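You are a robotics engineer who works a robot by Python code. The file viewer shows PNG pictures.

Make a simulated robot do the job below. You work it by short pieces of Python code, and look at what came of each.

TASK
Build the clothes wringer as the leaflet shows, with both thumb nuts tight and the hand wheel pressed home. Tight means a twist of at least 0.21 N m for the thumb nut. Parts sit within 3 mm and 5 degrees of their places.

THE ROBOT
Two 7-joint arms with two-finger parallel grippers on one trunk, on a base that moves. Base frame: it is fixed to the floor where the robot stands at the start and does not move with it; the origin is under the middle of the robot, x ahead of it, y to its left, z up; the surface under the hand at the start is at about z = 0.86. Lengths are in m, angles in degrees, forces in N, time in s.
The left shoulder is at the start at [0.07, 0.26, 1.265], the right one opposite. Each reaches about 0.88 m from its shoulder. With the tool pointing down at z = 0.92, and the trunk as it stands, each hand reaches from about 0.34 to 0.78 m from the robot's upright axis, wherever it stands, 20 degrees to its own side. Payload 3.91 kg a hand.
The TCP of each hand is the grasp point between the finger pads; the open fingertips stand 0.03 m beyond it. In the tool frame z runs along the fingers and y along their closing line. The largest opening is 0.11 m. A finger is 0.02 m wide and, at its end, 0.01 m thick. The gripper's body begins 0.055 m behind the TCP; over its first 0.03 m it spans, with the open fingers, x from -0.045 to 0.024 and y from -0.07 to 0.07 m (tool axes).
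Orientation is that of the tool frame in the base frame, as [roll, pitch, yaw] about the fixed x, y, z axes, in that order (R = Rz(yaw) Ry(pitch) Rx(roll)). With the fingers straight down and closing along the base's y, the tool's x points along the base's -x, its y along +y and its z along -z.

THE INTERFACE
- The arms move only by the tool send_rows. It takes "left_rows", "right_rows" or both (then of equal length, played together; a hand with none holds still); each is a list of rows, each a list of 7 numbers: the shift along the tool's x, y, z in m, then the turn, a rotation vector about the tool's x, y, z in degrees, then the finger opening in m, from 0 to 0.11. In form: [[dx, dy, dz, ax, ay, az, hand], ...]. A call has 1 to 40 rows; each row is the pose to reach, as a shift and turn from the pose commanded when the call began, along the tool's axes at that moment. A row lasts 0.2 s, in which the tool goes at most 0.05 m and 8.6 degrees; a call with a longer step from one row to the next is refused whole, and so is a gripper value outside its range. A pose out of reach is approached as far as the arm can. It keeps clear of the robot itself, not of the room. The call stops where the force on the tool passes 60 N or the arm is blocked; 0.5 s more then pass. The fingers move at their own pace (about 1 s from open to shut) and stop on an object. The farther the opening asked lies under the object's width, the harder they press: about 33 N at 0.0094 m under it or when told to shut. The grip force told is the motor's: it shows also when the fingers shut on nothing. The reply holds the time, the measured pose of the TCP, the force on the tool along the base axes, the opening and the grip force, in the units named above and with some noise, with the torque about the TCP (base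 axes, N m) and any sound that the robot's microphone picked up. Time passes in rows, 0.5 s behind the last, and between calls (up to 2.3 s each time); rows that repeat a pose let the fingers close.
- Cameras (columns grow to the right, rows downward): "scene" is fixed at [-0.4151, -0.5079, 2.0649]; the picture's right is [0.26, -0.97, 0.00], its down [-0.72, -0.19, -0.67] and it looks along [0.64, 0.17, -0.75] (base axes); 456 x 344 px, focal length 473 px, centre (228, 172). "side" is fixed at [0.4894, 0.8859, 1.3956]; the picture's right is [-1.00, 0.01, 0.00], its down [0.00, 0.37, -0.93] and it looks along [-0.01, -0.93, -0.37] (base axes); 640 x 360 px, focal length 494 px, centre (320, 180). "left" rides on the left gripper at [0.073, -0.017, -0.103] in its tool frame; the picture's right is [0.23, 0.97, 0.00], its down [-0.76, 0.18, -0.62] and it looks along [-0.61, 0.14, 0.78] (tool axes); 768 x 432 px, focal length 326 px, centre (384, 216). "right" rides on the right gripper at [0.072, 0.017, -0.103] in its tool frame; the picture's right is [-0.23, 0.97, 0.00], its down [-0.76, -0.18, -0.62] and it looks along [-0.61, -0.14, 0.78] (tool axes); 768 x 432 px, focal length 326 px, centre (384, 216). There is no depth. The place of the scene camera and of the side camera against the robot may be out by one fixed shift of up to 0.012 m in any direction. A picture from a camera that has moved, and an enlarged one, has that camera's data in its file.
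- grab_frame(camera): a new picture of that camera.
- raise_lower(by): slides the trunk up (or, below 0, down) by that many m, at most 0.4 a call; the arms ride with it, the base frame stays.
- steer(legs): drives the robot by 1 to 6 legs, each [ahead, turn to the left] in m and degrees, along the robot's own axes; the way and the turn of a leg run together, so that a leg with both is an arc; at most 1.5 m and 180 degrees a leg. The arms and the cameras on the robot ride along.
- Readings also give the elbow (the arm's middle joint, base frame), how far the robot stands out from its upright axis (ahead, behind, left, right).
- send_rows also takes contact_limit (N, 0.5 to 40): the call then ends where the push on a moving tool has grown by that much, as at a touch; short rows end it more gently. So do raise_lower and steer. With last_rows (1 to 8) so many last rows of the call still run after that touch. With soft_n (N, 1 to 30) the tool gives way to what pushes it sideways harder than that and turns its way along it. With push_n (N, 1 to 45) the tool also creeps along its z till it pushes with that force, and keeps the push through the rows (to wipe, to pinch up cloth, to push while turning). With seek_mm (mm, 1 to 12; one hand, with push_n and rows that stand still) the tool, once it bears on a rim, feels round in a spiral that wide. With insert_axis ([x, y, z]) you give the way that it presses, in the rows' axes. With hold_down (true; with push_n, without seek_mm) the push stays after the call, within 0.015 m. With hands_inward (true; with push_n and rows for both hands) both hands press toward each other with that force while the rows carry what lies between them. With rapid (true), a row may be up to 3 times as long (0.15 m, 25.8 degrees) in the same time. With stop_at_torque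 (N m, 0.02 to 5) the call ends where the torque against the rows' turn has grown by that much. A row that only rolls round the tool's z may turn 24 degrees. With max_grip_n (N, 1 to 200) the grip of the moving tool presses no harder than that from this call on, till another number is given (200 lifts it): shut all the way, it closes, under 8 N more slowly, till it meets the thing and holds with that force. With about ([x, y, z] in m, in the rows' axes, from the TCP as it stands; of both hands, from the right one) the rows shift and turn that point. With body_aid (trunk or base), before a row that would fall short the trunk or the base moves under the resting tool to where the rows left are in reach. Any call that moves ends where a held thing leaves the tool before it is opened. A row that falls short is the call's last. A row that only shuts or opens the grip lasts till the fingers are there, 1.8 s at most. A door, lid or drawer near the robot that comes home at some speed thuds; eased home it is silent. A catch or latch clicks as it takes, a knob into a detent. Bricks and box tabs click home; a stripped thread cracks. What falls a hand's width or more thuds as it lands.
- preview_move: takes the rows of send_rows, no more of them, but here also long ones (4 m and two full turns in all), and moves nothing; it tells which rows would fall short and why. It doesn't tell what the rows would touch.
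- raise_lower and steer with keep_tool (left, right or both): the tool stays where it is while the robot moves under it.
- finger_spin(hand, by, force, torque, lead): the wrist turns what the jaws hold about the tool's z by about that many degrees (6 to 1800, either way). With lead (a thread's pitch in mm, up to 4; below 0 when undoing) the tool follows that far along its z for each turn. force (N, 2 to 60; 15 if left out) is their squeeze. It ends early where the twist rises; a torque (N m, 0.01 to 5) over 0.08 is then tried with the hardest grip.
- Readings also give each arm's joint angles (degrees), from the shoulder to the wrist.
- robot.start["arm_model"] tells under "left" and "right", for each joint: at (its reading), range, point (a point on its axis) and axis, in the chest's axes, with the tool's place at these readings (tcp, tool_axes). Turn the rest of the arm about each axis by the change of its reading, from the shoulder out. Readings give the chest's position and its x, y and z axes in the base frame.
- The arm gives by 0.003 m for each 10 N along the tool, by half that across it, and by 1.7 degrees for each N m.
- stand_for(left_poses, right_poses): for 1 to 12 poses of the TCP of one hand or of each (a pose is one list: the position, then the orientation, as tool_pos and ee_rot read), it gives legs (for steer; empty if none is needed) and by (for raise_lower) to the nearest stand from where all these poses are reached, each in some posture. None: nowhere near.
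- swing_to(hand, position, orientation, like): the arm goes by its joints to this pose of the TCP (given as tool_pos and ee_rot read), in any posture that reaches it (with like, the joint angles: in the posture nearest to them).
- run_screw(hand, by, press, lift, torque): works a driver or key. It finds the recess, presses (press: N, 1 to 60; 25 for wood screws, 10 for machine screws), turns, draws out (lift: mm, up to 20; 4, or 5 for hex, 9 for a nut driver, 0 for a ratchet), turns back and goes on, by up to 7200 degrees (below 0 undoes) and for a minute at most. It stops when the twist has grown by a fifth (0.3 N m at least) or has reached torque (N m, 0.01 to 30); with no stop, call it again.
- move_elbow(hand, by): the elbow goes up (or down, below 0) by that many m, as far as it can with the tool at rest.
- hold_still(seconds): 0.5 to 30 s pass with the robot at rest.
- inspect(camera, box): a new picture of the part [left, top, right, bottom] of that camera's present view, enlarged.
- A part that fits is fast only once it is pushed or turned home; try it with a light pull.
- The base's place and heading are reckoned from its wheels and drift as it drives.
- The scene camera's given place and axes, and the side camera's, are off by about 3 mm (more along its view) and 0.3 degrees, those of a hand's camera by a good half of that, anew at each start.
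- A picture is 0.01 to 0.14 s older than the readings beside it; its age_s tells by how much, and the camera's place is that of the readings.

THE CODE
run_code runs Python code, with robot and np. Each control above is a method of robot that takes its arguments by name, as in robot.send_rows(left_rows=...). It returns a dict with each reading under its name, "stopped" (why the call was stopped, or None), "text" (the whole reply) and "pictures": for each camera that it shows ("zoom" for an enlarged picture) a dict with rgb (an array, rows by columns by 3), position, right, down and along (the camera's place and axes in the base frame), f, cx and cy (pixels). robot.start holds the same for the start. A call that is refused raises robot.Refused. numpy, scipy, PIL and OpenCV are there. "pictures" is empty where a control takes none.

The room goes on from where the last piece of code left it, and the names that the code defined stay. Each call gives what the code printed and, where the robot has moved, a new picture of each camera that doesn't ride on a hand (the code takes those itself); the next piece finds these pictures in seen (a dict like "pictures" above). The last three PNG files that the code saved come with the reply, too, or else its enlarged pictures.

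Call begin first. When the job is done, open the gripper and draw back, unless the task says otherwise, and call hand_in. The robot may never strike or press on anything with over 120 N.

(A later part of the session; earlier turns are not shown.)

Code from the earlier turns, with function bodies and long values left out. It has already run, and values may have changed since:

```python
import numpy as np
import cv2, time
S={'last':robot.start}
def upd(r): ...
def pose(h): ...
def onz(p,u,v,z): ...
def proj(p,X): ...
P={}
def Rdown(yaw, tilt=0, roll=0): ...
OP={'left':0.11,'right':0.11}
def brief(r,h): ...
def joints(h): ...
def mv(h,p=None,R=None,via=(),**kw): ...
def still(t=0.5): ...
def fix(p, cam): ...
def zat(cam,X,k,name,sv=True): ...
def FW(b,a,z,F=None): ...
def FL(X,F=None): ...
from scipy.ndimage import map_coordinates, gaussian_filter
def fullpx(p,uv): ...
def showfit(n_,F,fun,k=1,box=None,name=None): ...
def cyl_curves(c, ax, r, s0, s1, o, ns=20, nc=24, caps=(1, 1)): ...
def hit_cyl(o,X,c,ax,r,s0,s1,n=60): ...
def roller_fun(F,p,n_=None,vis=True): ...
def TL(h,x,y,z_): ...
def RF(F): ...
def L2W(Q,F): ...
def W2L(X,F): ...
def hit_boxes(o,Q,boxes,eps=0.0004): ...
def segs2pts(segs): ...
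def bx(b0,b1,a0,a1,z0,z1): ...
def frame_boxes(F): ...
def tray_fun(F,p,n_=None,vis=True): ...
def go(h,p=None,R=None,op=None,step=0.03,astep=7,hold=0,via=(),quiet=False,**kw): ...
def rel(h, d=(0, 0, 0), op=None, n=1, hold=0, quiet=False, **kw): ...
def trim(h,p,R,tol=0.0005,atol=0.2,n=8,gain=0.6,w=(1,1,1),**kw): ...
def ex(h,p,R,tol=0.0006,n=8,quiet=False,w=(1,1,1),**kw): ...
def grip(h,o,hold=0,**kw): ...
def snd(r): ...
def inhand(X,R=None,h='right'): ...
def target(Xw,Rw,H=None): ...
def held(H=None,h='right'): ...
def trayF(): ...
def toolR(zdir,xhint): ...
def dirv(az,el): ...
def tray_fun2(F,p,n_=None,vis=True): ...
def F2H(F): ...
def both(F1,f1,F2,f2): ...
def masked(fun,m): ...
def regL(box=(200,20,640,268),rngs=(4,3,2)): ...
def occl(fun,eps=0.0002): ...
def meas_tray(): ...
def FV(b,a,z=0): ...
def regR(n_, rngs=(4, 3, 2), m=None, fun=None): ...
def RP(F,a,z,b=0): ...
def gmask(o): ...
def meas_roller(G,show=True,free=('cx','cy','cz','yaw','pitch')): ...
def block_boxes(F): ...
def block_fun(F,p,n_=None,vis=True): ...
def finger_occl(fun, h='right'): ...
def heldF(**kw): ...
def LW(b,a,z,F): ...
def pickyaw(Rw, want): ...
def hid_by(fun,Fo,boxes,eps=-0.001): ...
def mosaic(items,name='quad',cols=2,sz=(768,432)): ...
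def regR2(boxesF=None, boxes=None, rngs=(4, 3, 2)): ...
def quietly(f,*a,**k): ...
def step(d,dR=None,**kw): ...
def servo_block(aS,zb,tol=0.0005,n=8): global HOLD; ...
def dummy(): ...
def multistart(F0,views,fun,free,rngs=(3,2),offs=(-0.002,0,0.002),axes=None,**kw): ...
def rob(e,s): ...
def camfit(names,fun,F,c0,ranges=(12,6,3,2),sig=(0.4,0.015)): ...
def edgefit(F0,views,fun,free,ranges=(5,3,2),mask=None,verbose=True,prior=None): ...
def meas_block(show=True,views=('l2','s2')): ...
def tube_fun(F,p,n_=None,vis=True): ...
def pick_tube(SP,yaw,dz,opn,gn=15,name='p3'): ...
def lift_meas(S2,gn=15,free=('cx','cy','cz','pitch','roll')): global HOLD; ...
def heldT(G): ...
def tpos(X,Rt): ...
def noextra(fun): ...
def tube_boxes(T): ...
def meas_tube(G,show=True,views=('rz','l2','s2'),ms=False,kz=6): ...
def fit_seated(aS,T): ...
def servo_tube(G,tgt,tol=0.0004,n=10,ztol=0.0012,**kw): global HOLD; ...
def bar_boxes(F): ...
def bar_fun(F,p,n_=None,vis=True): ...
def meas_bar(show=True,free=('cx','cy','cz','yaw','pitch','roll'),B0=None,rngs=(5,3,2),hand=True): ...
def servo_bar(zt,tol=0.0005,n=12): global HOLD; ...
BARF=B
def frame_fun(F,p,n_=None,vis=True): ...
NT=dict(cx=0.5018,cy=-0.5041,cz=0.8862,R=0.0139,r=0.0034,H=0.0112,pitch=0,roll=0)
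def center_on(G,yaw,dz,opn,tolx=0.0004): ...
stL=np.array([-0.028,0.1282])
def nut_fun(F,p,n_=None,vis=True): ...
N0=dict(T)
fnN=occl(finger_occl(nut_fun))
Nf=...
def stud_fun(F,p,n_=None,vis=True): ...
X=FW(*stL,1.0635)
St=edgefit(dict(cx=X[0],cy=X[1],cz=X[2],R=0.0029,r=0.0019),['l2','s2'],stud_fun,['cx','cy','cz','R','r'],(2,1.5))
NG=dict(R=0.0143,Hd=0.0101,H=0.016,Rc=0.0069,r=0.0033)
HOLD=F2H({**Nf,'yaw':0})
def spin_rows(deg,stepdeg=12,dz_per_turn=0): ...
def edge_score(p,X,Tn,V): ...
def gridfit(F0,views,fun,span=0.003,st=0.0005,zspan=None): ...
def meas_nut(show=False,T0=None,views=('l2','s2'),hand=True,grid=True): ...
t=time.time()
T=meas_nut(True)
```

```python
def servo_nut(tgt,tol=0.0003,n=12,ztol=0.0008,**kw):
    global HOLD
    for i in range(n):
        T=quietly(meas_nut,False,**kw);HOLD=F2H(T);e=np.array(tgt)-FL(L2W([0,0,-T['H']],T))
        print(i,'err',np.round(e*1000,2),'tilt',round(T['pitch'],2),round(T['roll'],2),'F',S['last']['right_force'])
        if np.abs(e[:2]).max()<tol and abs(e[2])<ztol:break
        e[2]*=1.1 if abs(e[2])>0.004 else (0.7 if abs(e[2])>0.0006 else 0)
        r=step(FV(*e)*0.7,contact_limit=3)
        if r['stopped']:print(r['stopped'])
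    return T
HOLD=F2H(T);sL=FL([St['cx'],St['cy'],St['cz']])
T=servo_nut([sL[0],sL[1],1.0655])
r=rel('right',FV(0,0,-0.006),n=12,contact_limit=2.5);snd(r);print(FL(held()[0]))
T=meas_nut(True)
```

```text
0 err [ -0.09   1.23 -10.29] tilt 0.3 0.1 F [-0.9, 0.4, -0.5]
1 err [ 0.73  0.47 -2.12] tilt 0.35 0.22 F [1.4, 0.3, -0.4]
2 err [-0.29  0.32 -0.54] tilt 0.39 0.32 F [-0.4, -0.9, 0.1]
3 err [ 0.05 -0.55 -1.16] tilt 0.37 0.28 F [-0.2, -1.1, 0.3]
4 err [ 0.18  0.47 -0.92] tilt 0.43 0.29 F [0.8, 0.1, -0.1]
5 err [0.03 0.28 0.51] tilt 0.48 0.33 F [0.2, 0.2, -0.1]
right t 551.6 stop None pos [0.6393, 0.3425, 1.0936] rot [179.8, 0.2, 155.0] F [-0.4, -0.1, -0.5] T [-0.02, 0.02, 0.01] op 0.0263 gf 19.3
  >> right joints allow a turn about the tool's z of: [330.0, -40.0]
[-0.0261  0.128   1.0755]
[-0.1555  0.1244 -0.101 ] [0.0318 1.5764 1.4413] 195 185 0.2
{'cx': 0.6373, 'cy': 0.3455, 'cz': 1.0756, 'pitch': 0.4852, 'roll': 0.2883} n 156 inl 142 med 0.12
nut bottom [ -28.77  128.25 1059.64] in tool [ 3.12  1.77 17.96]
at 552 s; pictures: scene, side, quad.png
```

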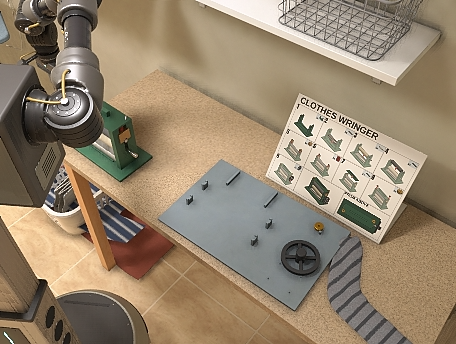

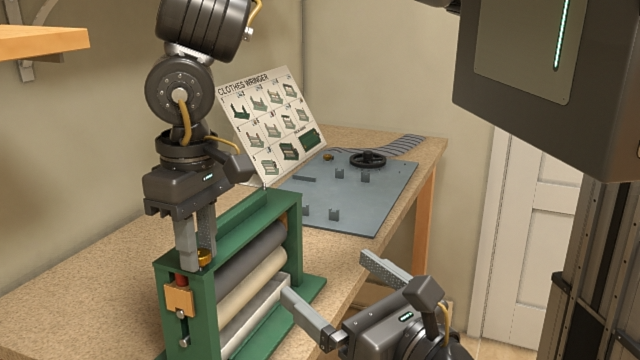

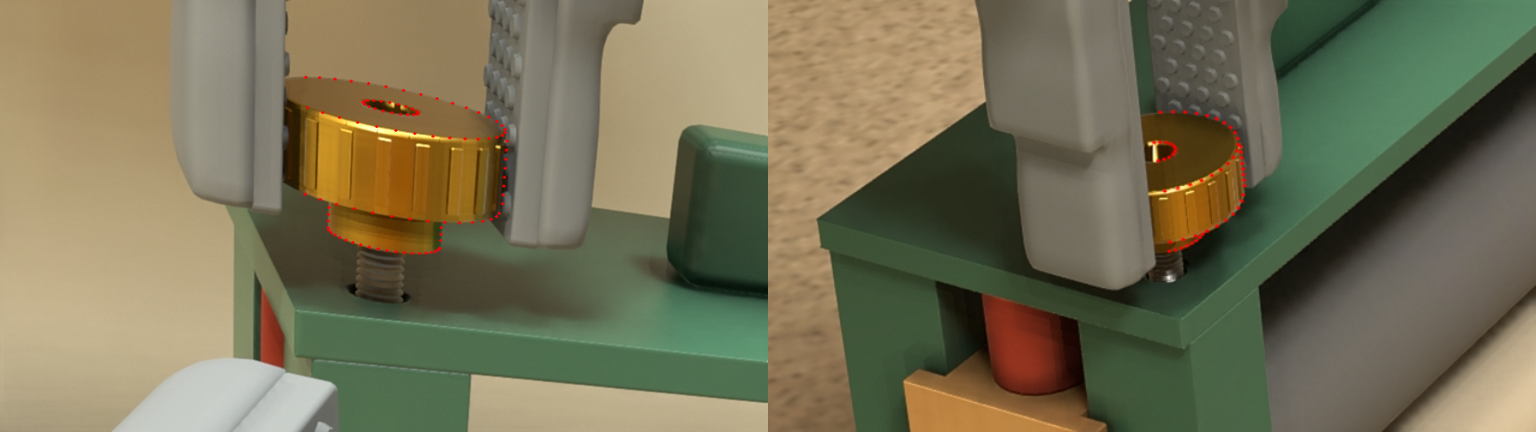

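```python
HOLD=F2H(T)
r=rel('right',FV(0,0,-0.005),n=10,contact_limit=3);snd(r);print(FL(held()[0]),still(1)['right_force'])
T=meas_nut(True)
```

```text
right t 553.8 stop stopped in row 8 (right hand): the force on the tool changed by as much as was asked; the commanded pose now lies on the row's line, as far along as the tool got pos [0.6398, 0.3439, 1.0903] rot [179.8, 0.2, 155.0] F [-0.1, -0.4, 0.7] T [-0.01, 0.0, 0.01] op 0.026 gf 18.0
  >> right joints allow a turn about the tool's z of: [330.0, -40.0]
  >> stopped in row 8 (right hand): the force on the tool changed by as much as was asked; the commanded pose now lies on the row's line, as far along as the tool got
[-0.0288  0.1296  1.0723] [0.0, -1.2, 0.2]
[-0.1541  0.1073 -0.1136] [0.2021 1.6292 1.4652] 196 176 0.22
{'cx': 0.6378, 'cy': 0.3456, 'cz': 1.0722, 'pitch': 0.384, 'roll': 0.377} n 153 inl 139 med 0.15
nut bottom [ -28.38  128.6  1056.18] in tool [ 2.58  0.67 18.11]
at 555 s; pictures: scene, side, quad.png
```

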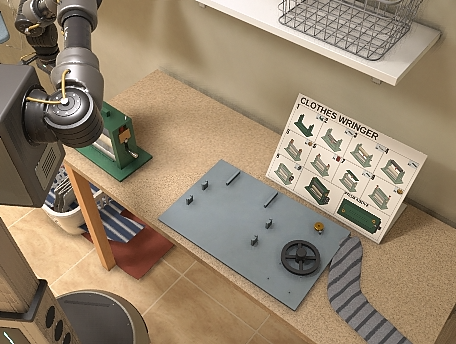

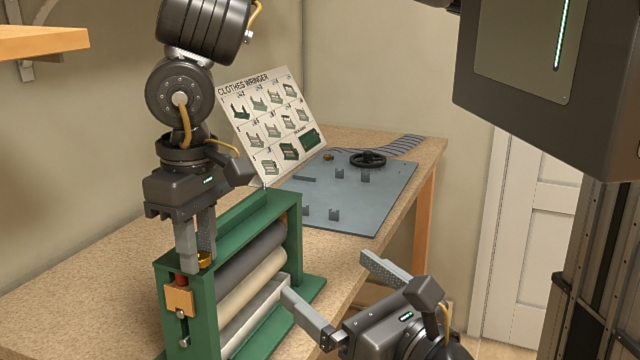

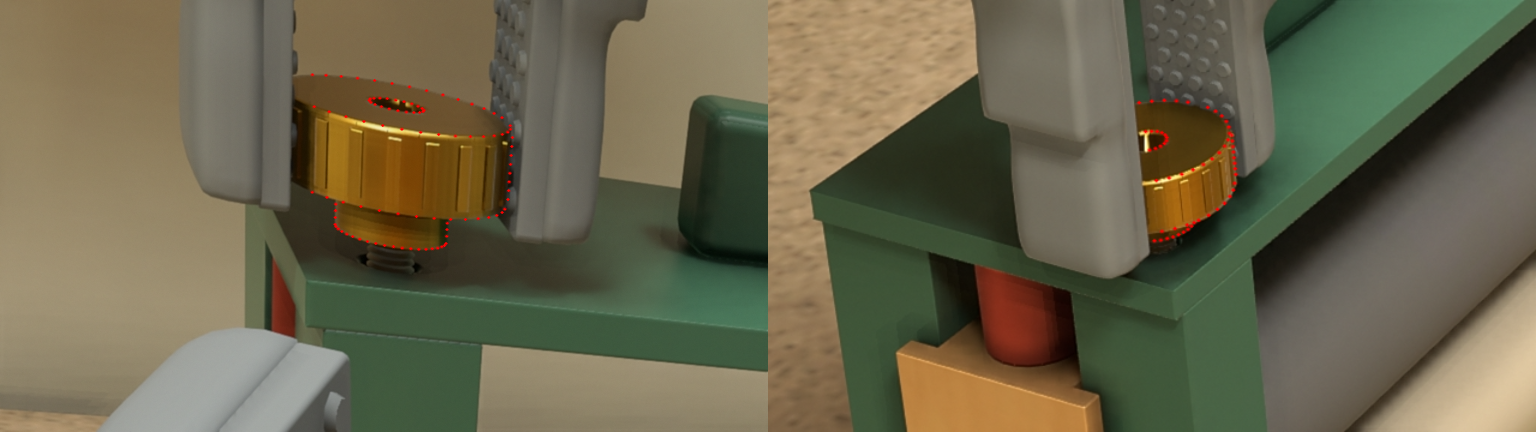

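```python
HOLD=F2H(T)
r=upd(robot.send_rows(right_rows=[[0,0,0,0,0,0,0.0]]*3+spin_rows(270,10),push_n=3,stop_at_torque=0.15));brief(r,'right');snd(r);print(joints('right'))
T=meas_nut(True)
```

```text
right t 561.3 stop None pos [0.6383, 0.3449, 1.0898] rot [179.8, -0.1, -115.1] F [-0.3, 1.8, 0.7] T [0.04, 0.02, 0.05] op 0.0253 gf 19.1
  >> right joints allow a turn about the tool's z of: [60.0, -310.0]
[ 89.2  -4.1 -95.3  70.7 -84.8   1.1 109.5]
[-0.0907  0.0472  0.0331] [-0.2637  2.1202  0.7386] 203 192 0.17
{'cx': 0.638, 'cy': 0.3454, 'cz': 1.0715, 'pitch': -0.5416, 'roll': 0.5552} n 83 inl 73 med 0.27
nut bottom [ -28.09  128.22 1055.53] in tool [-0.38  0.45 18.28]
at 561 s; pictures: scene, side, quad.png
```

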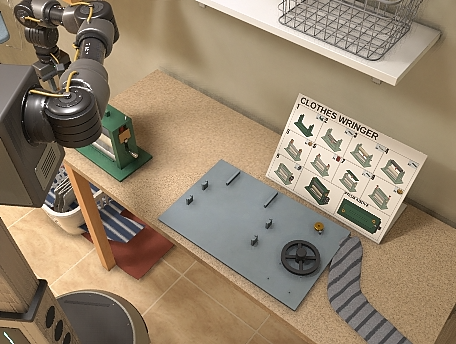

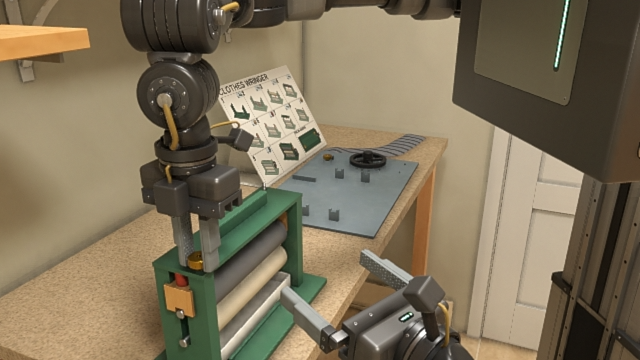

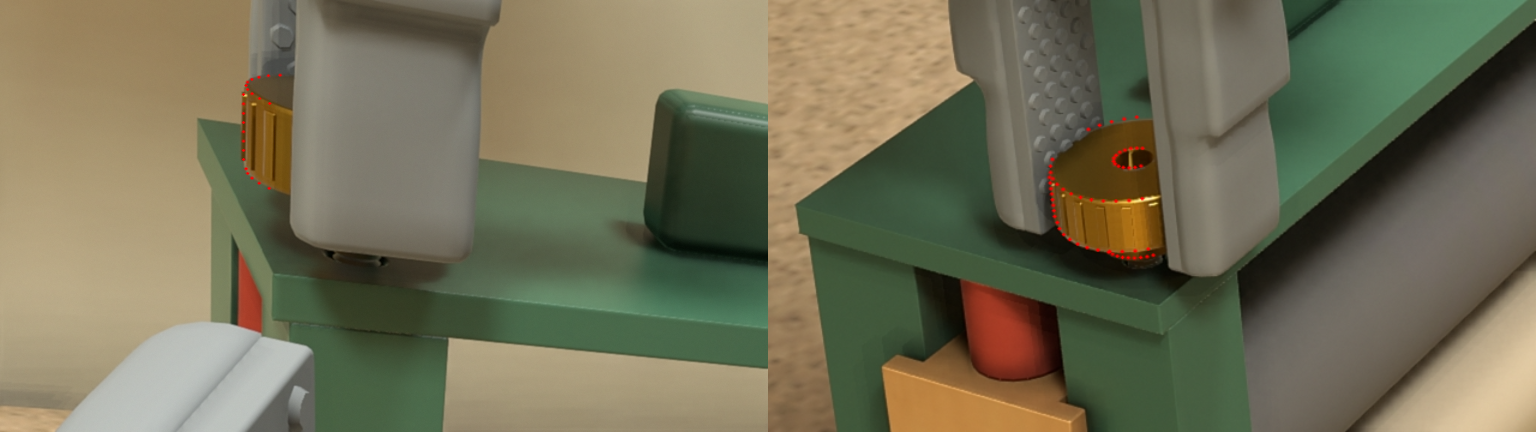

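```python
r=upd(robot.send_rows(right_rows=[[0,0,0,0,0,0,0.036]],max_grip_n=200));OP['right']=0.036
r=upd(robot.send_rows(right_rows=spin_rows(-90)));brief(r,'right');print(joints('right'))
def nut_at(s_,zb):
    X=FW(s_[0],s_[1],zb+0.016);T0=dict(cx=X[0],cy=X[1],cz=X[2],pitch=0,roll=0);T0.update(NG);return T0
T=meas_nut(False,nut_at(sL,1.0555),grid=False)
r=upd(robot.finger_spin(hand='right',by=900,force=15,lead=1.0));brief(r,'right');snd(r);print(joints('right'));OP['right']=round(r['right_opening'],4)
T=meas_nut(True,nut_at(sL,1.0535))
```

```text
right t 564.0 stop None pos [0.6357, 0.3417, 1.087] rot [180.0, -0.2, -24.6] F [0.1, -0.5, 0.0] T [0.01, -0.02, -0.01] op 0.0363 gf 0.1
[ 101.6   -7.1 -119.6   78.1  -61.8   17.3   30.7]
[-0.0863  0.0684  0.0113] [-0.284   2.0889  0.8957] 203 188 0.21
{'cx': 0.6377, 'cy': 0.3458, 'cz': 1.0714, 'pitch': 0.2392, 'roll': 0.3338} n 156 inl 148 med 0.13
nut bottom [ -28.48  128.64 1055.43] in tool [ 0.12 -4.54 15.57]
right t 621.7 stop None pos [0.638, 0.3434, 1.0858] rot [-179.9, -0.7, -25.4] F [-0.4, -0.6, 0.6] T [0.01, 0.0, 0.02] op 0.0397 gf 0.0
  >> fingers rolled: 900.0
  >> strokes: 7
[  94.9   -5.  -108.4   74.8  -73.2    8.9   25.4]
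[-0.0277 -0.026   0.0165] [0.3097 2.5195 0.6528] 210 191 0.2
{'cx': 0.6377, 'cy': 0.3457, 'cz': 1.069, 'pitch': 0.1819, 'roll': 0.2796} n 195 inl 183 med 0.15
nut bottom [ -28.44  128.59 1052.96] in tool [-1.42 -1.95 16.83]
at 622 s; pictures: scene, side, quad.png
```

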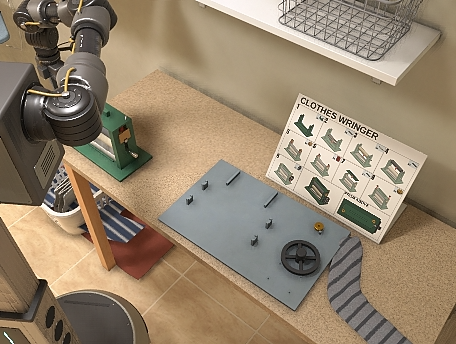

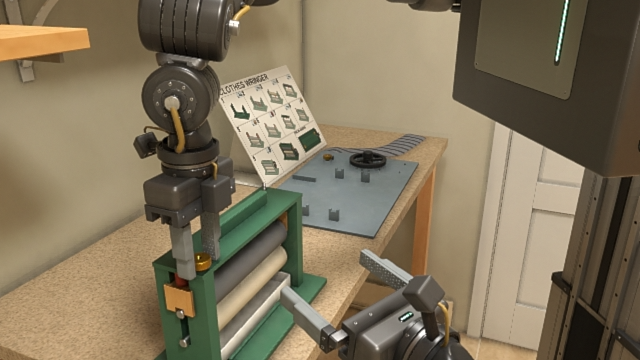

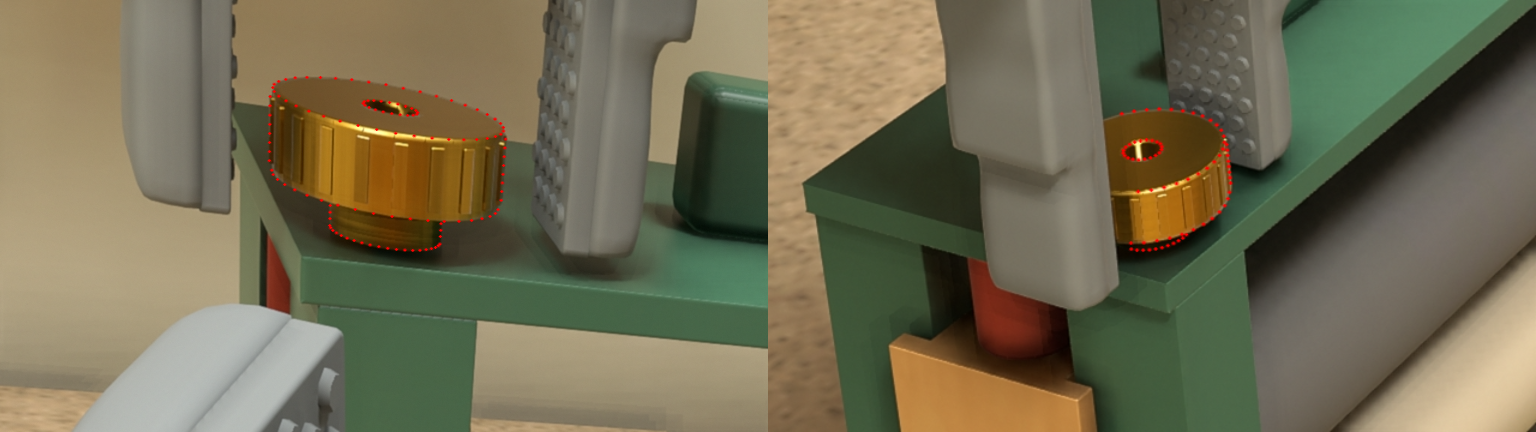

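```python
rel('right',(0,0,0.001))
r=upd(robot.finger_spin(hand='right',by=900,force=15,lead=1.0,torque=0.30));brief(r,'right');snd(r);print(joints('right'));OP['right']=round(r['right_opening'],4)
T=meas_nut(True,nut_at(sL,1.0518))
```

```text
right t 622.4 stop None pos [0.6381, 0.3436, 1.0872] rot [-179.9, -0.7, -25.4] F [0.0, 0.6, 0.3] T [0.01, -0.02, 0.03] op 0.0397 gf 0.0
right t 658.8 stop it turns too hard, or the strokes slip, at about 0.29 N m pos [0.6398, 0.3435, 1.0866] rot [179.6, -1.3, -3.4] F [0.2, 0.2, -0.4] T [-0.03, 0.03, 0.0] op 0.0399 gf 0.0
  >> fingers rolled: 312.0
  >> strokes: 5
  >> stopped: it turns too hard, or the strokes slip, at about 0.29 N m
[  97.9   -6.  -112.3   76.3  -69.8   11.7    5.9]
[-0.1086  0.0465  0.0156] [-0.2199  1.9011  0.8779] 207 191 0.21
{'cx': 0.638, 'cy': 0.3455, 'cz': 1.0681, 'pitch': 0.1256, 'roll': 0.3142} n 134 inl 128 med 0.12
nut bottom [ -28.12  128.45 1052.11] in tool [-2.35 -1.98 18.42]
at 659 s; pictures: scene, side, quad.png
```

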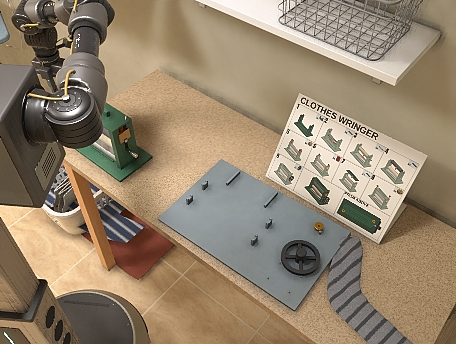

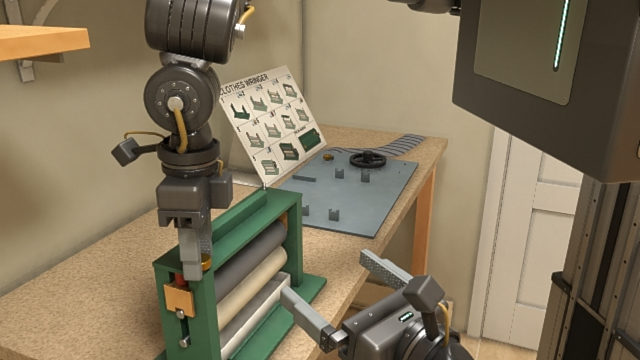

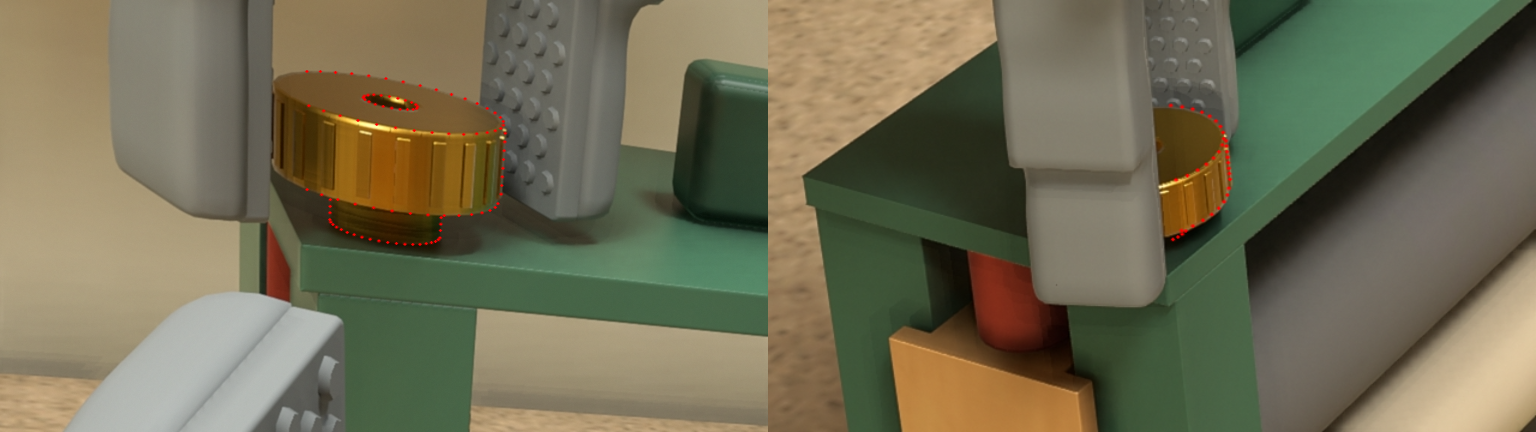

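```python
def tq(n=5):
    v=[];f=[]
    for i in range(n):
        r=still(0.5);v.append(r['right_ft_torque']);f.append(r['right_force'])
    return np.mean(v,0),np.mean(f,0)
def check_nut(sx,lim=0.27,maxdeg=24):
    X=FW(sx[0],sx[1],1.0681+0.0175)
    p,R=pose('right')
    ex('right',X+S.get('bias',np.zeros(3)),Rdown(155),n=3,contact_limit=4,quiet=True)
    t0,f0=tq();grip('right',0.0,hold=1,max_grip_n=200);t,f=tq();print('gripped',t-t0,f-f0)
    zat('left',X-[0,0,0.028],6,'k0',False)
    for k in range(int(maxdeg/1.5)):
        r=upd(robot.send_rows(right_rows=[[0,0,0,0,0,0.75,0.0],[0,0,0,0,0,1.5,0.0]]));t,f=tq(4)
        print((k+1)*1.5,'yaw',r['right_ee_rot'][2],'Tz',round(t[2]-t0[2],3),np.round(f-f0,1),r['right_opening'],r['right_gripper_force']);snd(r) if 'sound' in r['text'] or 'crack' in r['text'] else None
        if abs(t[2]-t0[2])>lim:break
    t,f=tq(8);print('held',round(t[2]-t0[2],3))
    zat('left',X-[0,0,0.028],6,'k1',False)
    grip('right',0.04,hold=2);mosaic([('k0',None,None),('k1',None,None)])
S['bias']=FV(0.001,-0.0012)
check_nut(sL)
```

```text
right t 665.4 stop None pos [0.6371, 0.3437, 1.0862] rot [179.8, -0.1, -24.7] F [-0.7, -1.0, -0.2] T [-0.04, -0.01, 0.03] op 0.0269 gf 33.3
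gripped [-0.046  0.01  -0.042] [-0.26 -0.76  0.64]
1.5 yaw -26.0 Tz 0.091 [-0.5 -0.8  0.6] 0.0269 32.8
3.0 yaw -27.5 Tz 0.068 [-1.  -0.6  0.7] 0.0269 32.8
4.5 yaw -28.7 Tz 0.059 [-3.  -2.1  0.1] 0.0268 33.5
6.0 yaw -30.4 Tz 0.034 [-0.8 -1.2 -0.2] 0.0267 32.9
7.5 yaw -32.1 Tz -0.002 [-1.5 -1.1 -3.2] 0.0265 33.1
9.0 yaw -33.6 Tz 0.016 [-1.4 -2.6 -2.6] 0.0264 33.1
10.5 yaw -35.4 Tz -0.044 [-1.5 -3.3  0. ] 0.0257 33.0
12.0 yaw -36.5 Tz -0.014 [-1.4 -3.3  0.3] 0.0262 32.8
13.5 yaw -38.3 Tz -0.089 [-1.1 -3.4 -0.1] 0.0255 33.2
15.0 yaw -39.8 Tz -0.059 [-1.6 -1.7  0. ] 0.0251 33.1
16.5 yaw -40.6 Tz 0.071 [-0.8 -3.   0.1] 0.025 33.0
18.0 yaw -42.4 Tz 0.091 [-1.4 -0.7  0.2] 0.0251 33.1
19.5 yaw -43.4 Tz 0.101 [-1.4 -1.  -0.2] 0.0252 33.1
21.0 yaw -44.8 Tz 0.123 [-0.9 -0.7 -0.2] 0.0251 33.2
22.5 yaw -46.7 Tz 0.101 [-1.3 -1.4 -0.2] 0.0251 32.3
24.0 yaw -48.1 Tz 0.111 [-1.5 -2.6  0.1] 0.0251 32.9
held 0.085
right t 717.8 stop None pos [0.6385, 0.3445, 1.0883] rot [179.8, 0.0, -48.8] F [0.0, 0.5, 0.2] T [-0.02, -0.02, -0.03] op 0.0401 gf 0.1
at 718 s; pictures: scene, side, quad.png
```

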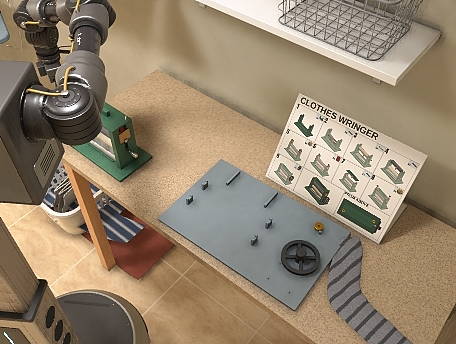

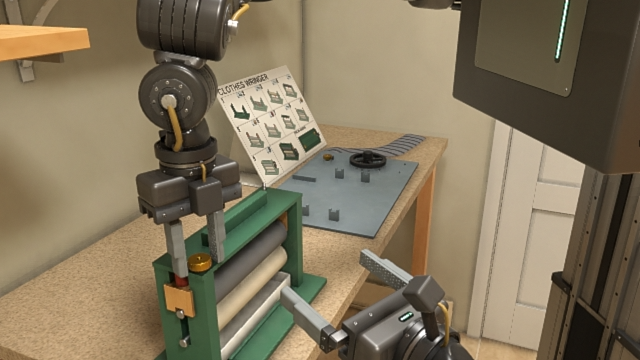

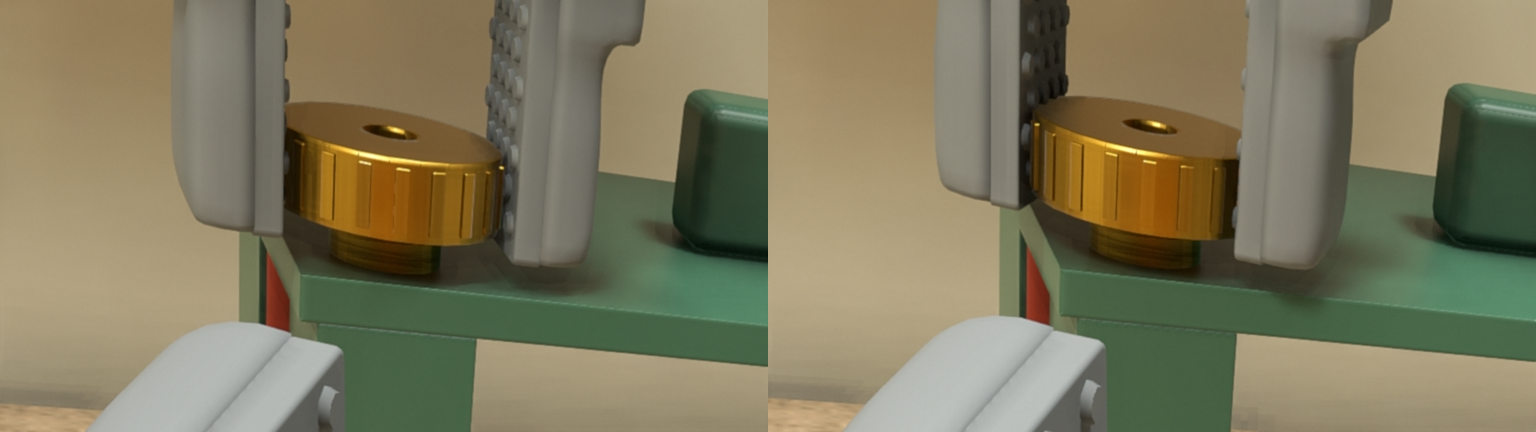

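```python
def ribs(name,sx,zc=1.0631):
    # unwrap the nut's rim as seen by the left camera: brightness against angle
    p=zat('left',FW(sx[0],sx[1],zc),6,name,False);c=FW(sx[0],sx[1],zc);v=p['position']-c;a0=np.arctan2(v[1],v[0])
    th=np.radians(np.arange(-50,50.1,0.25));zs=np.linspace(-0.003,0.003,13)
    X=c+np.stack([0.0141*np.cos(a0+th)[None]+0*zs[:,None],0.0141*np.sin(a0+th)[None]+0*zs[:,None],zs[:,None]+0*th[None]],-1)
    uv=proj(p,X.reshape(-1,3))-0.5;g=map_coordinates(np.asarray(p['rgb']).astype(float).sum(2),[uv[:,1],uv[:,0]],order=1).reshape(13,-1).mean(0)
    return g-gaussian_filter(g,8)
def ribshift(a,b,lim=9):
    k=int(lim*4);cc=[np.dot(a[60:-60],np.roll(b,-s_)[60:-60]) for s_ in range(-k,k+1)];return (np.argmax(cc)-k)/4
def wind(sx,steps,deg=4,lim=0.3,t0=None):
    prev_=ribs('k0',sx);tot=0
    for k in range(steps):
        rows=[[0,0,0,0,0,deg*(i+1)/2,0.0] for i in range(2)]
        r=upd(robot.send_rows(right_rows=rows));t1=r['right_ft_torque'][2];t,f=tq(2)
        cur=ribs('k1',sx);d=ribshift(prev_,cur);prev_=cur;tot+=d
        print((k+1)*deg,'yaw',r['right_ee_rot'][2],'Tz',t1,round(t[2],3),'nut',d,tot,np.round(f,1),r['right_opening'])
        if 'sound' in r['text'].lower() or 'crack' in r['text']:snd(r)
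        if t[2]-t0>lim:break
regL();t0,f0=tq(6);print(t0)
grip('right',0.0,hold=1,max_grip_n=200);print(tq())
wind(sL,8,3,0.27,t0[2])
mosaic([('k0',None,None),('k1',None,None)])
```

```text
[-0.1072  0.0769 -0.0761] [-0.2073  1.967   1.8097] 203 191 0.2
[-0.005   0.015  -0.0017]
right t 721.8 stop None pos [0.6372, 0.3435, 1.0869] rot [179.8, 0.0, -48.8] F [0.5, -1.0, 1.0] T [0.05, -0.04, -0.01] op 0.0253 gf 32.6
(array([ 0.01 , -0.028,  0.   ]), array([-0.16,  0.18,  0.24]))
3 yaw -51.3 Tz 0.25 0.105 nut -2.75 -2.75 [-0.5  0.   3. ] 0.0253
6 yaw -54.0 Tz 0.37 0.15 nut -2.75 -5.5 [-0.2 -0.6  3.1] 0.0253
9 yaw -57.1 Tz 0.42 0.14 nut -3.25 -8.75 [-0.1 -0.2 -0.1] 0.0253
12 yaw -60.0 Tz 0.34 0.135 nut -3.0 -11.75 [ 0.4 -0.6  2.7] 0.0253
15 yaw -62.8 Tz 0.35 0.15 nut -2.75 -14.5 [-0.6  2.  -0. ] 0.0253
18 yaw -66.0 Tz 0.37 0.16 nut -3.0 -17.5 [-0.8  1.6  3. ] 0.0253
21 yaw -69.0 Tz 0.38 0.125 nut -3.0 -20.5 [-1.1  2.2  0.4] 0.0253
24 yaw -72.2 Tz 0.28 0.12 nut -3.25 -23.75 [1.7 1.4 3.5] 0.0254
at 738 s; pictures: scene, side, quad.png
```

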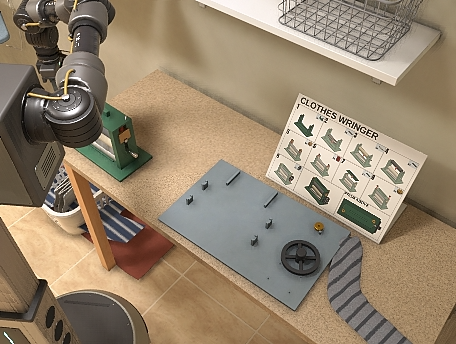

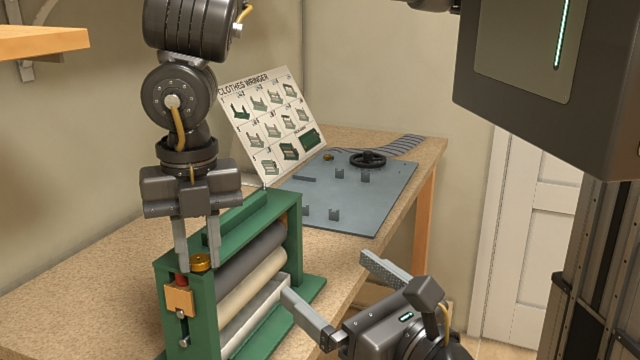

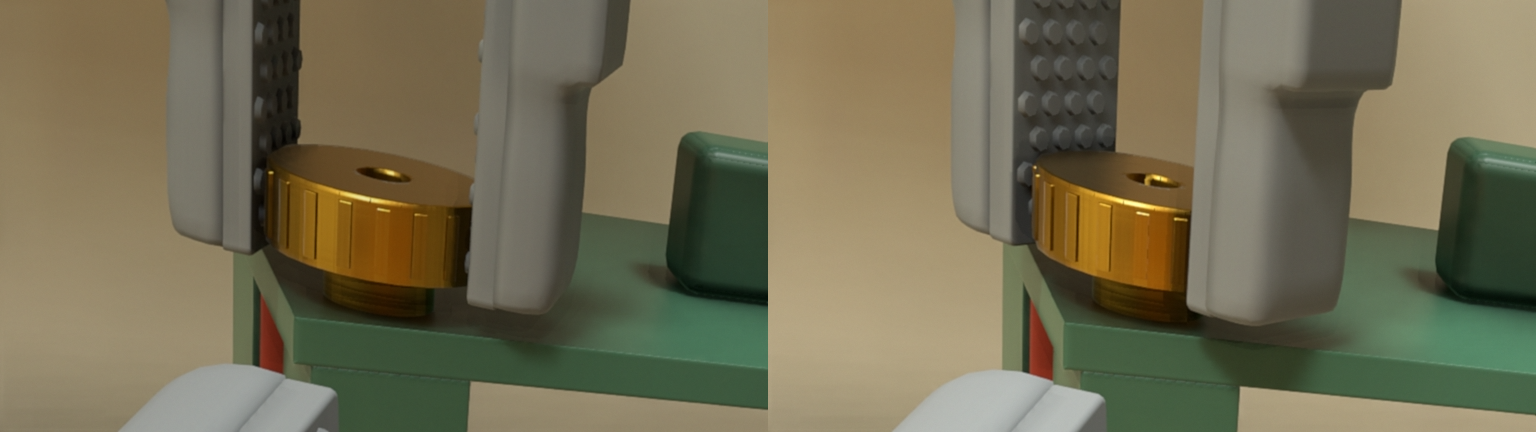

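```python
def rd():
    r=S['last'];return r['time_s'],r['right_ft_torque'][2],r['right_ee_rot'][2],r['right_joint angles'][6]
for i in range(4):
    v=[];
    for j in range(5):still(0.5);v.append(rd()[1])
    print(rd(),np.mean(v).round(3))
print(S['last']['text'])
a=ribs('k0',sL)
r=upd(robot.send_rows(right_rows=[[0,0,0,0,0,0.5,0.0]]));print('step',rd())
for j in range(10):still(0.5);print(rd())
b=ribs('k1',sL);print(ribshift(a,b))
```

```text
(740.8, 0.14, -72.6, 75.0) 0.132
(743.4, 0.15, -72.6, 75.1) 0.116
(745.9, 0.1, -72.6, 75.1) 0.112
(748.5, 0.12, -72.6, 75.1) 0.136
time_s: 748.5
left_tool_pos: [0.4627, 0.414, 1.0707]
left_ee_rot: [2.5, -83.2, 126.9]
left_force: [0.5, 0.3, -0.2]
left_mean force: [0.28, -0.19, -0.36]
left_ft_torque: [0.03, 0.01, -0.02]
left_opening: 0.11
left_gripper_force: 0.0
left_joint angles: [42.4, 49.6, -114.9, 119.7, 47.1, 10.9, -143.5]
left_elbow: [0.2596, 0.8038, 1.1806]
right_tool_pos: [0.6373, 0.3434, 1.0868]
right_ee_rot: [-179.9, 0.2, -72.6]
right_force: [1.7, 1.3, 3.3]
right_mean force: [1.78, 1.64, 3.52]
right_ft_torque: [0.05, 0.01, 0.12]
right_opening: 0.0254
right_gripper_force: 32.9
right_joint angles: [98.2, -5.6, -113.1, 76.3, -68.3, 13.4, 75.1]
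right_elbow: [0.5791, 0.1231, 1.4307]
trunk travel left (down, up): [-0.9, 0.04]
robot x, y, heading: [0.1058, 0.2448, 9.9]
stands out: [0.595, 0.284, 0.607, 0.323]
chest position: [0.1112, 0.2428, 1.3876]
chest axes: [[0.9862, 0.1658, -0.0002], [-0.1658, 0.9862, -0.0004], [0.0001, 0.0004, 1.0]]
step (749.0, 0.26, -72.9, 75.4)
(749.5, 0.15, -73.2, 75.5)
(750.0, 0.11, -73.2, 75.6)
(750.5, 0.13, -73.2, 75.6)
(751.0, 0.13, -73.2, 75.6)
(751.6, 0.11, -73.2, 75.6)
(752.1, 0.14, -73.2, 75.6)
(752.6, 0.13, -73.2, 75.6)
(753.1, 0.14, -73.2, 75.6)
(753.6, 0.12, -73.2, 75.6)
(754.1, 0.13, -73.2, 75.6)
-0.5
at 754 s; pictures: scene, side, 1509_zoom.png, 1522_zoom.png
```

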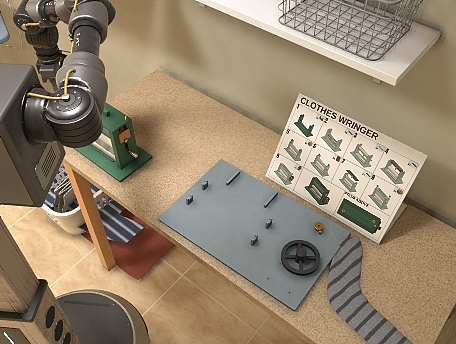

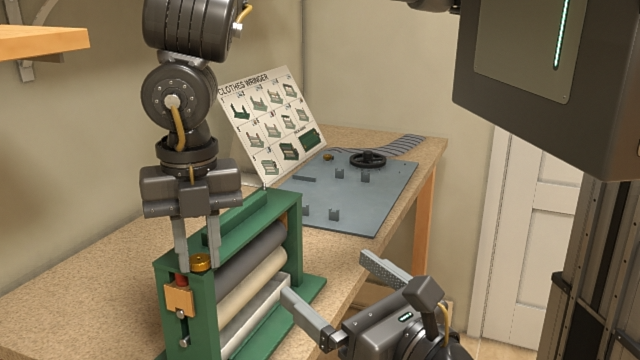

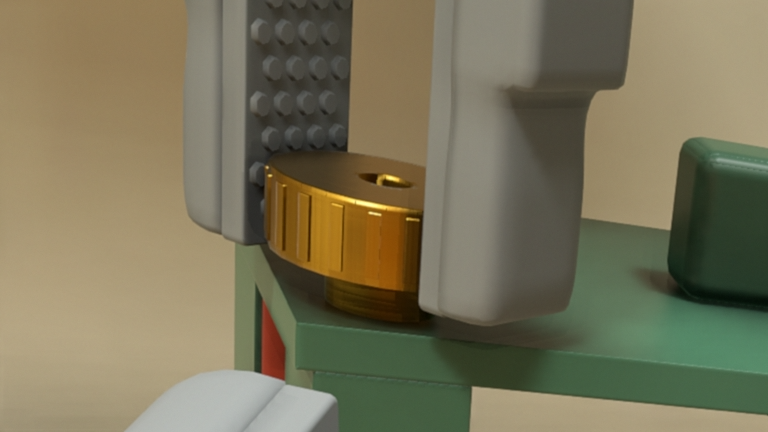

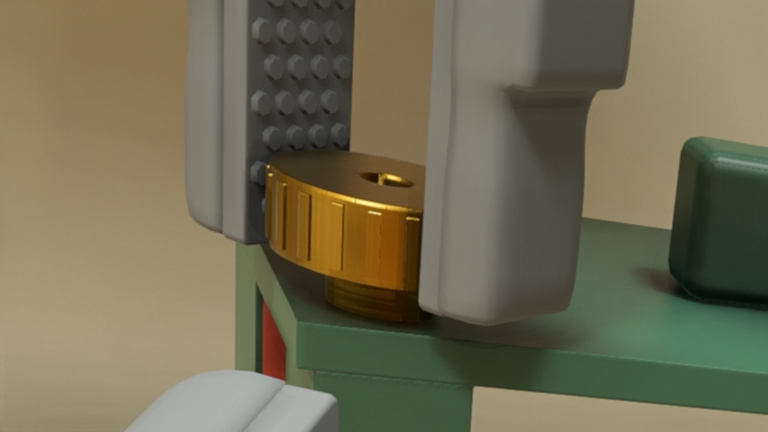

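```python
LOG=[]
def creep(deg,rate,stop=0.4,n=6,settle=1.5):
    k=int(round(deg/(rate*0.2)));rows=[[0,0,0.001*deg/360*(i+1)/k,0,0,deg*(i+1)/k,0.0] for i in range(k)]
    r=upd(robot.send_rows(right_rows=rows,stop_at_torque=stop));t1=r['right_ft_torque'][2]
    extra=[l for l in r['text'].split('\n') if not any(l.startswith(k_) for k_ in('time_s','left_','right','trunk','robot x','stands','chest'))]
    still(settle);t,f=tq(n);y=S['last']['right_ee_rot'][2]
    print('yaw',y,'moving',t1,'rest',round(t[2],3),np.round(f,1),S['last']['right_opening'],extra);LOG.append((y,t1,t[2]));return t[2],r
creep(8,1.0);creep(8,5.0,0.35);creep(8,1.0);
```

```text
yaw -81.0 moving 0.17 rest 0.117 [-1.3  2.8  0.9] 0.0254 []
yaw -82.1 moving -0.08 rest -0.015 [-1.   2.7  0.4] 0.0254 ['stopped in row 3 (right hand): the torque grew by the amount asked; the commanded pose is now the measured one']
yaw -89.7 moving 0.17 rest 0.127 [2.7 0.2 1.2] 0.0254 []
at 795 s; pictures: scene, side
```

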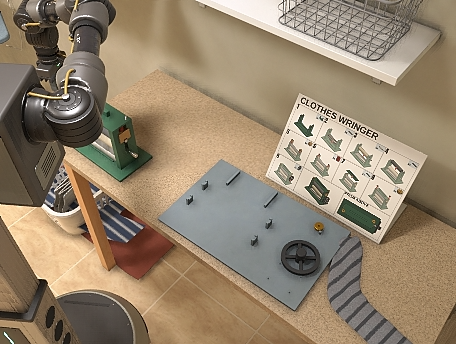

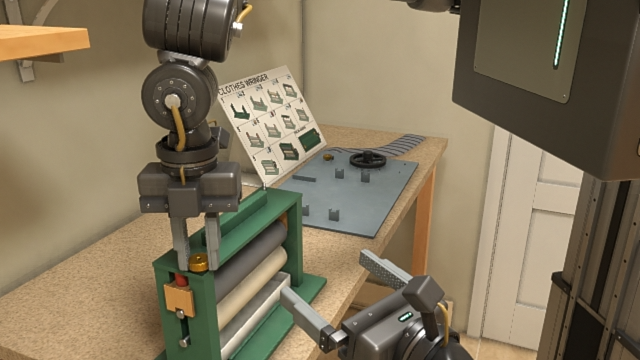

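```python
grip('right',0.04,hold=2)
a=ribs('k0',sL);Ta=quietly(meas_nut,False,nut_at(sL,1.052),grid=False);still(20);b=ribs('k1',sL);print('free drift',ribshift(a,b),'z',Ta['cz'])
B=meas_bar(False,B0=BARF,rngs=(3,2))
grip('right',0.0,hold=1);print(tq())
r=upd(robot.send_rows(right_rows=[[0,0,0,0,0,-0.2*(i+1),0.0] for i in range(10)]));print(rd());still(1.5);print(tq(6))
r=upd(robot.send_rows(right_rows=[[0,0,0,0,0,0.2*(i+1),0.0] for i in range(15)]));print(rd());still(1.5);print(tq(6))
mosaic([('k0',None,None),('k1',None,None)])
```

```text
right t 796.3 stop None pos [0.6373, 0.344, 1.087] rot [-179.8, 0.3, -90.1] F [-1.2, 0.0, 0.0] T [-0.01, 0.02, 0.0] op 0.0401 gf 0.0
free drift -0.25 z 1.0681594286037686
[-0.0943  0.1285 -0.0685] [ 0.5032  2.6611 -0.6821] 204 192 0.23
{'cx': 0.6086, 'cy': 0.2177, 'cz': 1.0519, 'yaw': -25.1222, 'pitch': 0.0353, 'roll': 0.1009} n 608 inl 523 med 0.13
bar [  -0.7    0.3 1051.9] pred [  -0.6    0.2 1051.9] holes L [ -28.4  128.5 1046.1] R [  27.  -128.  1045.8]
right t 817.3 stop None pos [0.637, 0.3443, 1.0864] rot [-179.8, 0.3, -90.1] F [2.1, 0.7, 2.1] T [-0.02, -0.03, 0.08] op 0.0253 gf 32.5
(array([ 0.006, -0.076, -0.014]), array([ 2.44, -0.42,  0.56]))
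(821.9, -0.22, -88.6, 91.1)
(array([ 0.025 , -0.005 , -0.0317]), array([2.6   , 0.7   , 0.8667]))
(830.3, 0.21, -90.8, 92.8)
(array([0.0217, 0.06  , 0.1   ]), array([-1.5333, -0.95  , -3.4333]))
at 835 s; pictures: scene, side, quad.png
```

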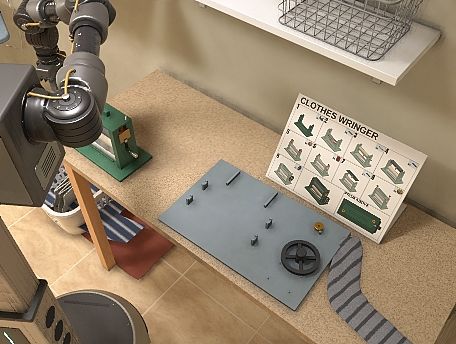

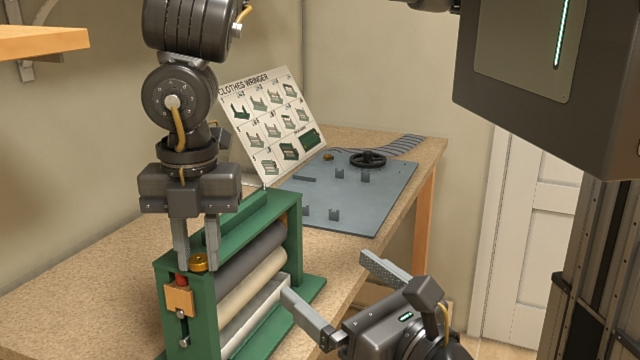

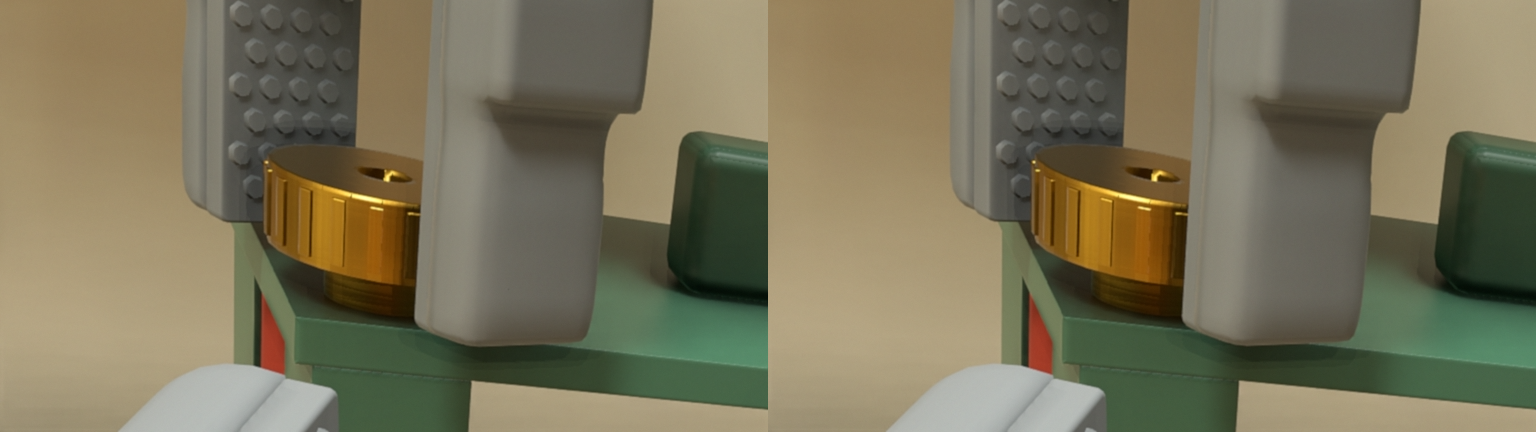

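```python
grip('right',0.04,hold=2)
r=rel('right',(0,0,0.05),n=5,contact_limit=5)
r=mv('right',FW(0,0.0,1.14),Rdown(155))
r=mv('right',[0.45,-0.562,0.96],Rdown(110),op=0.06,via=[([0.58,-0.05,1.135],None),([0.55,-0.2,1.05],None),([0.48,-0.42,1.0],Rdown(110))]);still();print(joints('right'))
zat('right',[0.448,-0.562,0.88],3,'n1');
```

```text
right t 837.0 stop None pos [0.6366, 0.344, 1.0859] rot [-179.7, 0.3, -90.9] F [0.2, 0.0, 0.5] T [0.0, 0.05, -0.02] op 0.0401 gf 0.1
right t 839.4 stop None pos [0.6368, 0.3432, 1.1372] rot [-179.7, 0.3, -90.8] F [-0.3, 1.4, 0.6] T [-0.01, -0.02, -0.04] op 0.0401 gf 0.1
right t 842.0 stop None pos [0.6088, 0.2175, 1.1425] rot [-180.0, 0.0, -24.9] F [0.2, -0.4, -0.1] T [0.03, 0.01, 0.01] op 0.0401 gf 0.0
right t 848.4 stop None pos [0.4487, -0.5614, 0.9595] rot [180.0, -0.1, -70.1] F [-0.3, -0.2, 0.9] T [-0.03, -0.02, 0.02] op 0.06 gf 0.1
[  63.3   83.2 -122.6   43.8  -39.1   35.5  -31.3]
at 849 s; pictures: scene, side, n1.png
```

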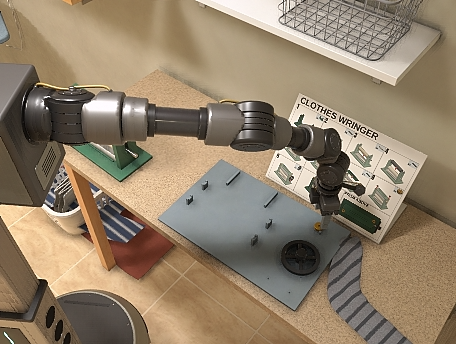

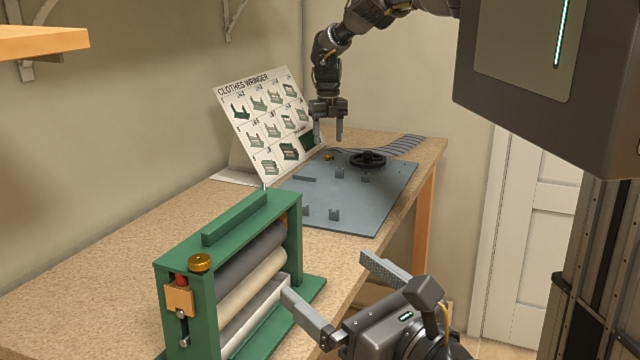

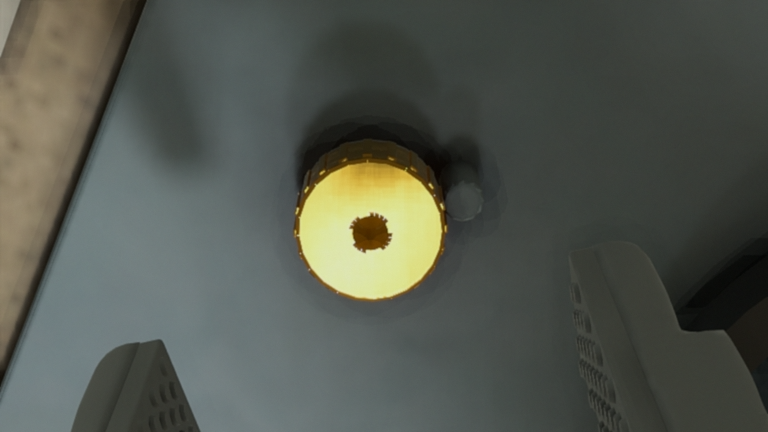

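```python
Xn=onz(P['n1'],371,232,0.8862);Xp=onz(P['n1'],464,202,0.881);d=Xp-Xn;az=np.degrees(np.arctan2(d[1],d[0]));print(Xn,Xp,az)
NB=dict(NT);NB.update(cx=Xn[0],cy=Xn[1],R=0.0141,H=0.0105)
yw=(az+180)%360;print(yw)
mv('right',[NB['cx'],NB['cy'],0.95],Rdown(yw))
N1,N2=center_on(NB,yw,0.0175,0.042)
mosaic([('p3',N1,finger_occl(tube_fun)),('p3b',N2,finger_occl(tube_fun))])
```

```text
[ 0.4506 -0.5609  0.8862] [ 0.4335 -0.5667  0.881 ] -161.00716152266523
18.99283847733477
right t 851.9 stop None pos [0.45, -0.5612, 0.9497] rot [179.9, 0.0, -161.4] F [0.2, -0.4, 0.7] T [0.01, -0.01, 0.0] op 0.06 gf 0.0
right t 854.2 stop None pos [0.4506, -0.5595, 0.9313] rot [-179.6, -0.2, -160.8] F [-0.4, 1.3, 0.2] T [0.02, 0.05, 0.02] op 0.0421 gf 0.1
   err mm [0.04 1.37 0.1 ]
{'cx': 0.4489, 'cy': -0.5622} n 99 inl 85 med 0.23
right t 857.8 stop None pos [0.4486, -0.5627, 0.9035] rot [-179.8, -0.1, -161.2] F [0.4, 0.0, 0.0] T [-0.03, 0.02, -0.03] op 0.0421 gf 0.0
   err mm [-0.34 -0.46 -0.2 ]
0 in tool axes [-1.42 -2.16 17.31] -0.5644} n 97 inl 80 med 0.18
1 in tool axes [-0.58  1.16 17.6 ] -0.5621} n 99 inl 76 med 0.38
2 in tool axes [-0.9  -0.55 17.4 ] 0.5631} n 100 inl 78 med 0.21
3 in tool axes [ 0.05 -0.79 17.7 ] -0.5635} n 96 inl 79 med 0.11
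at 860 s; pictures: scene, side, quad.png
```

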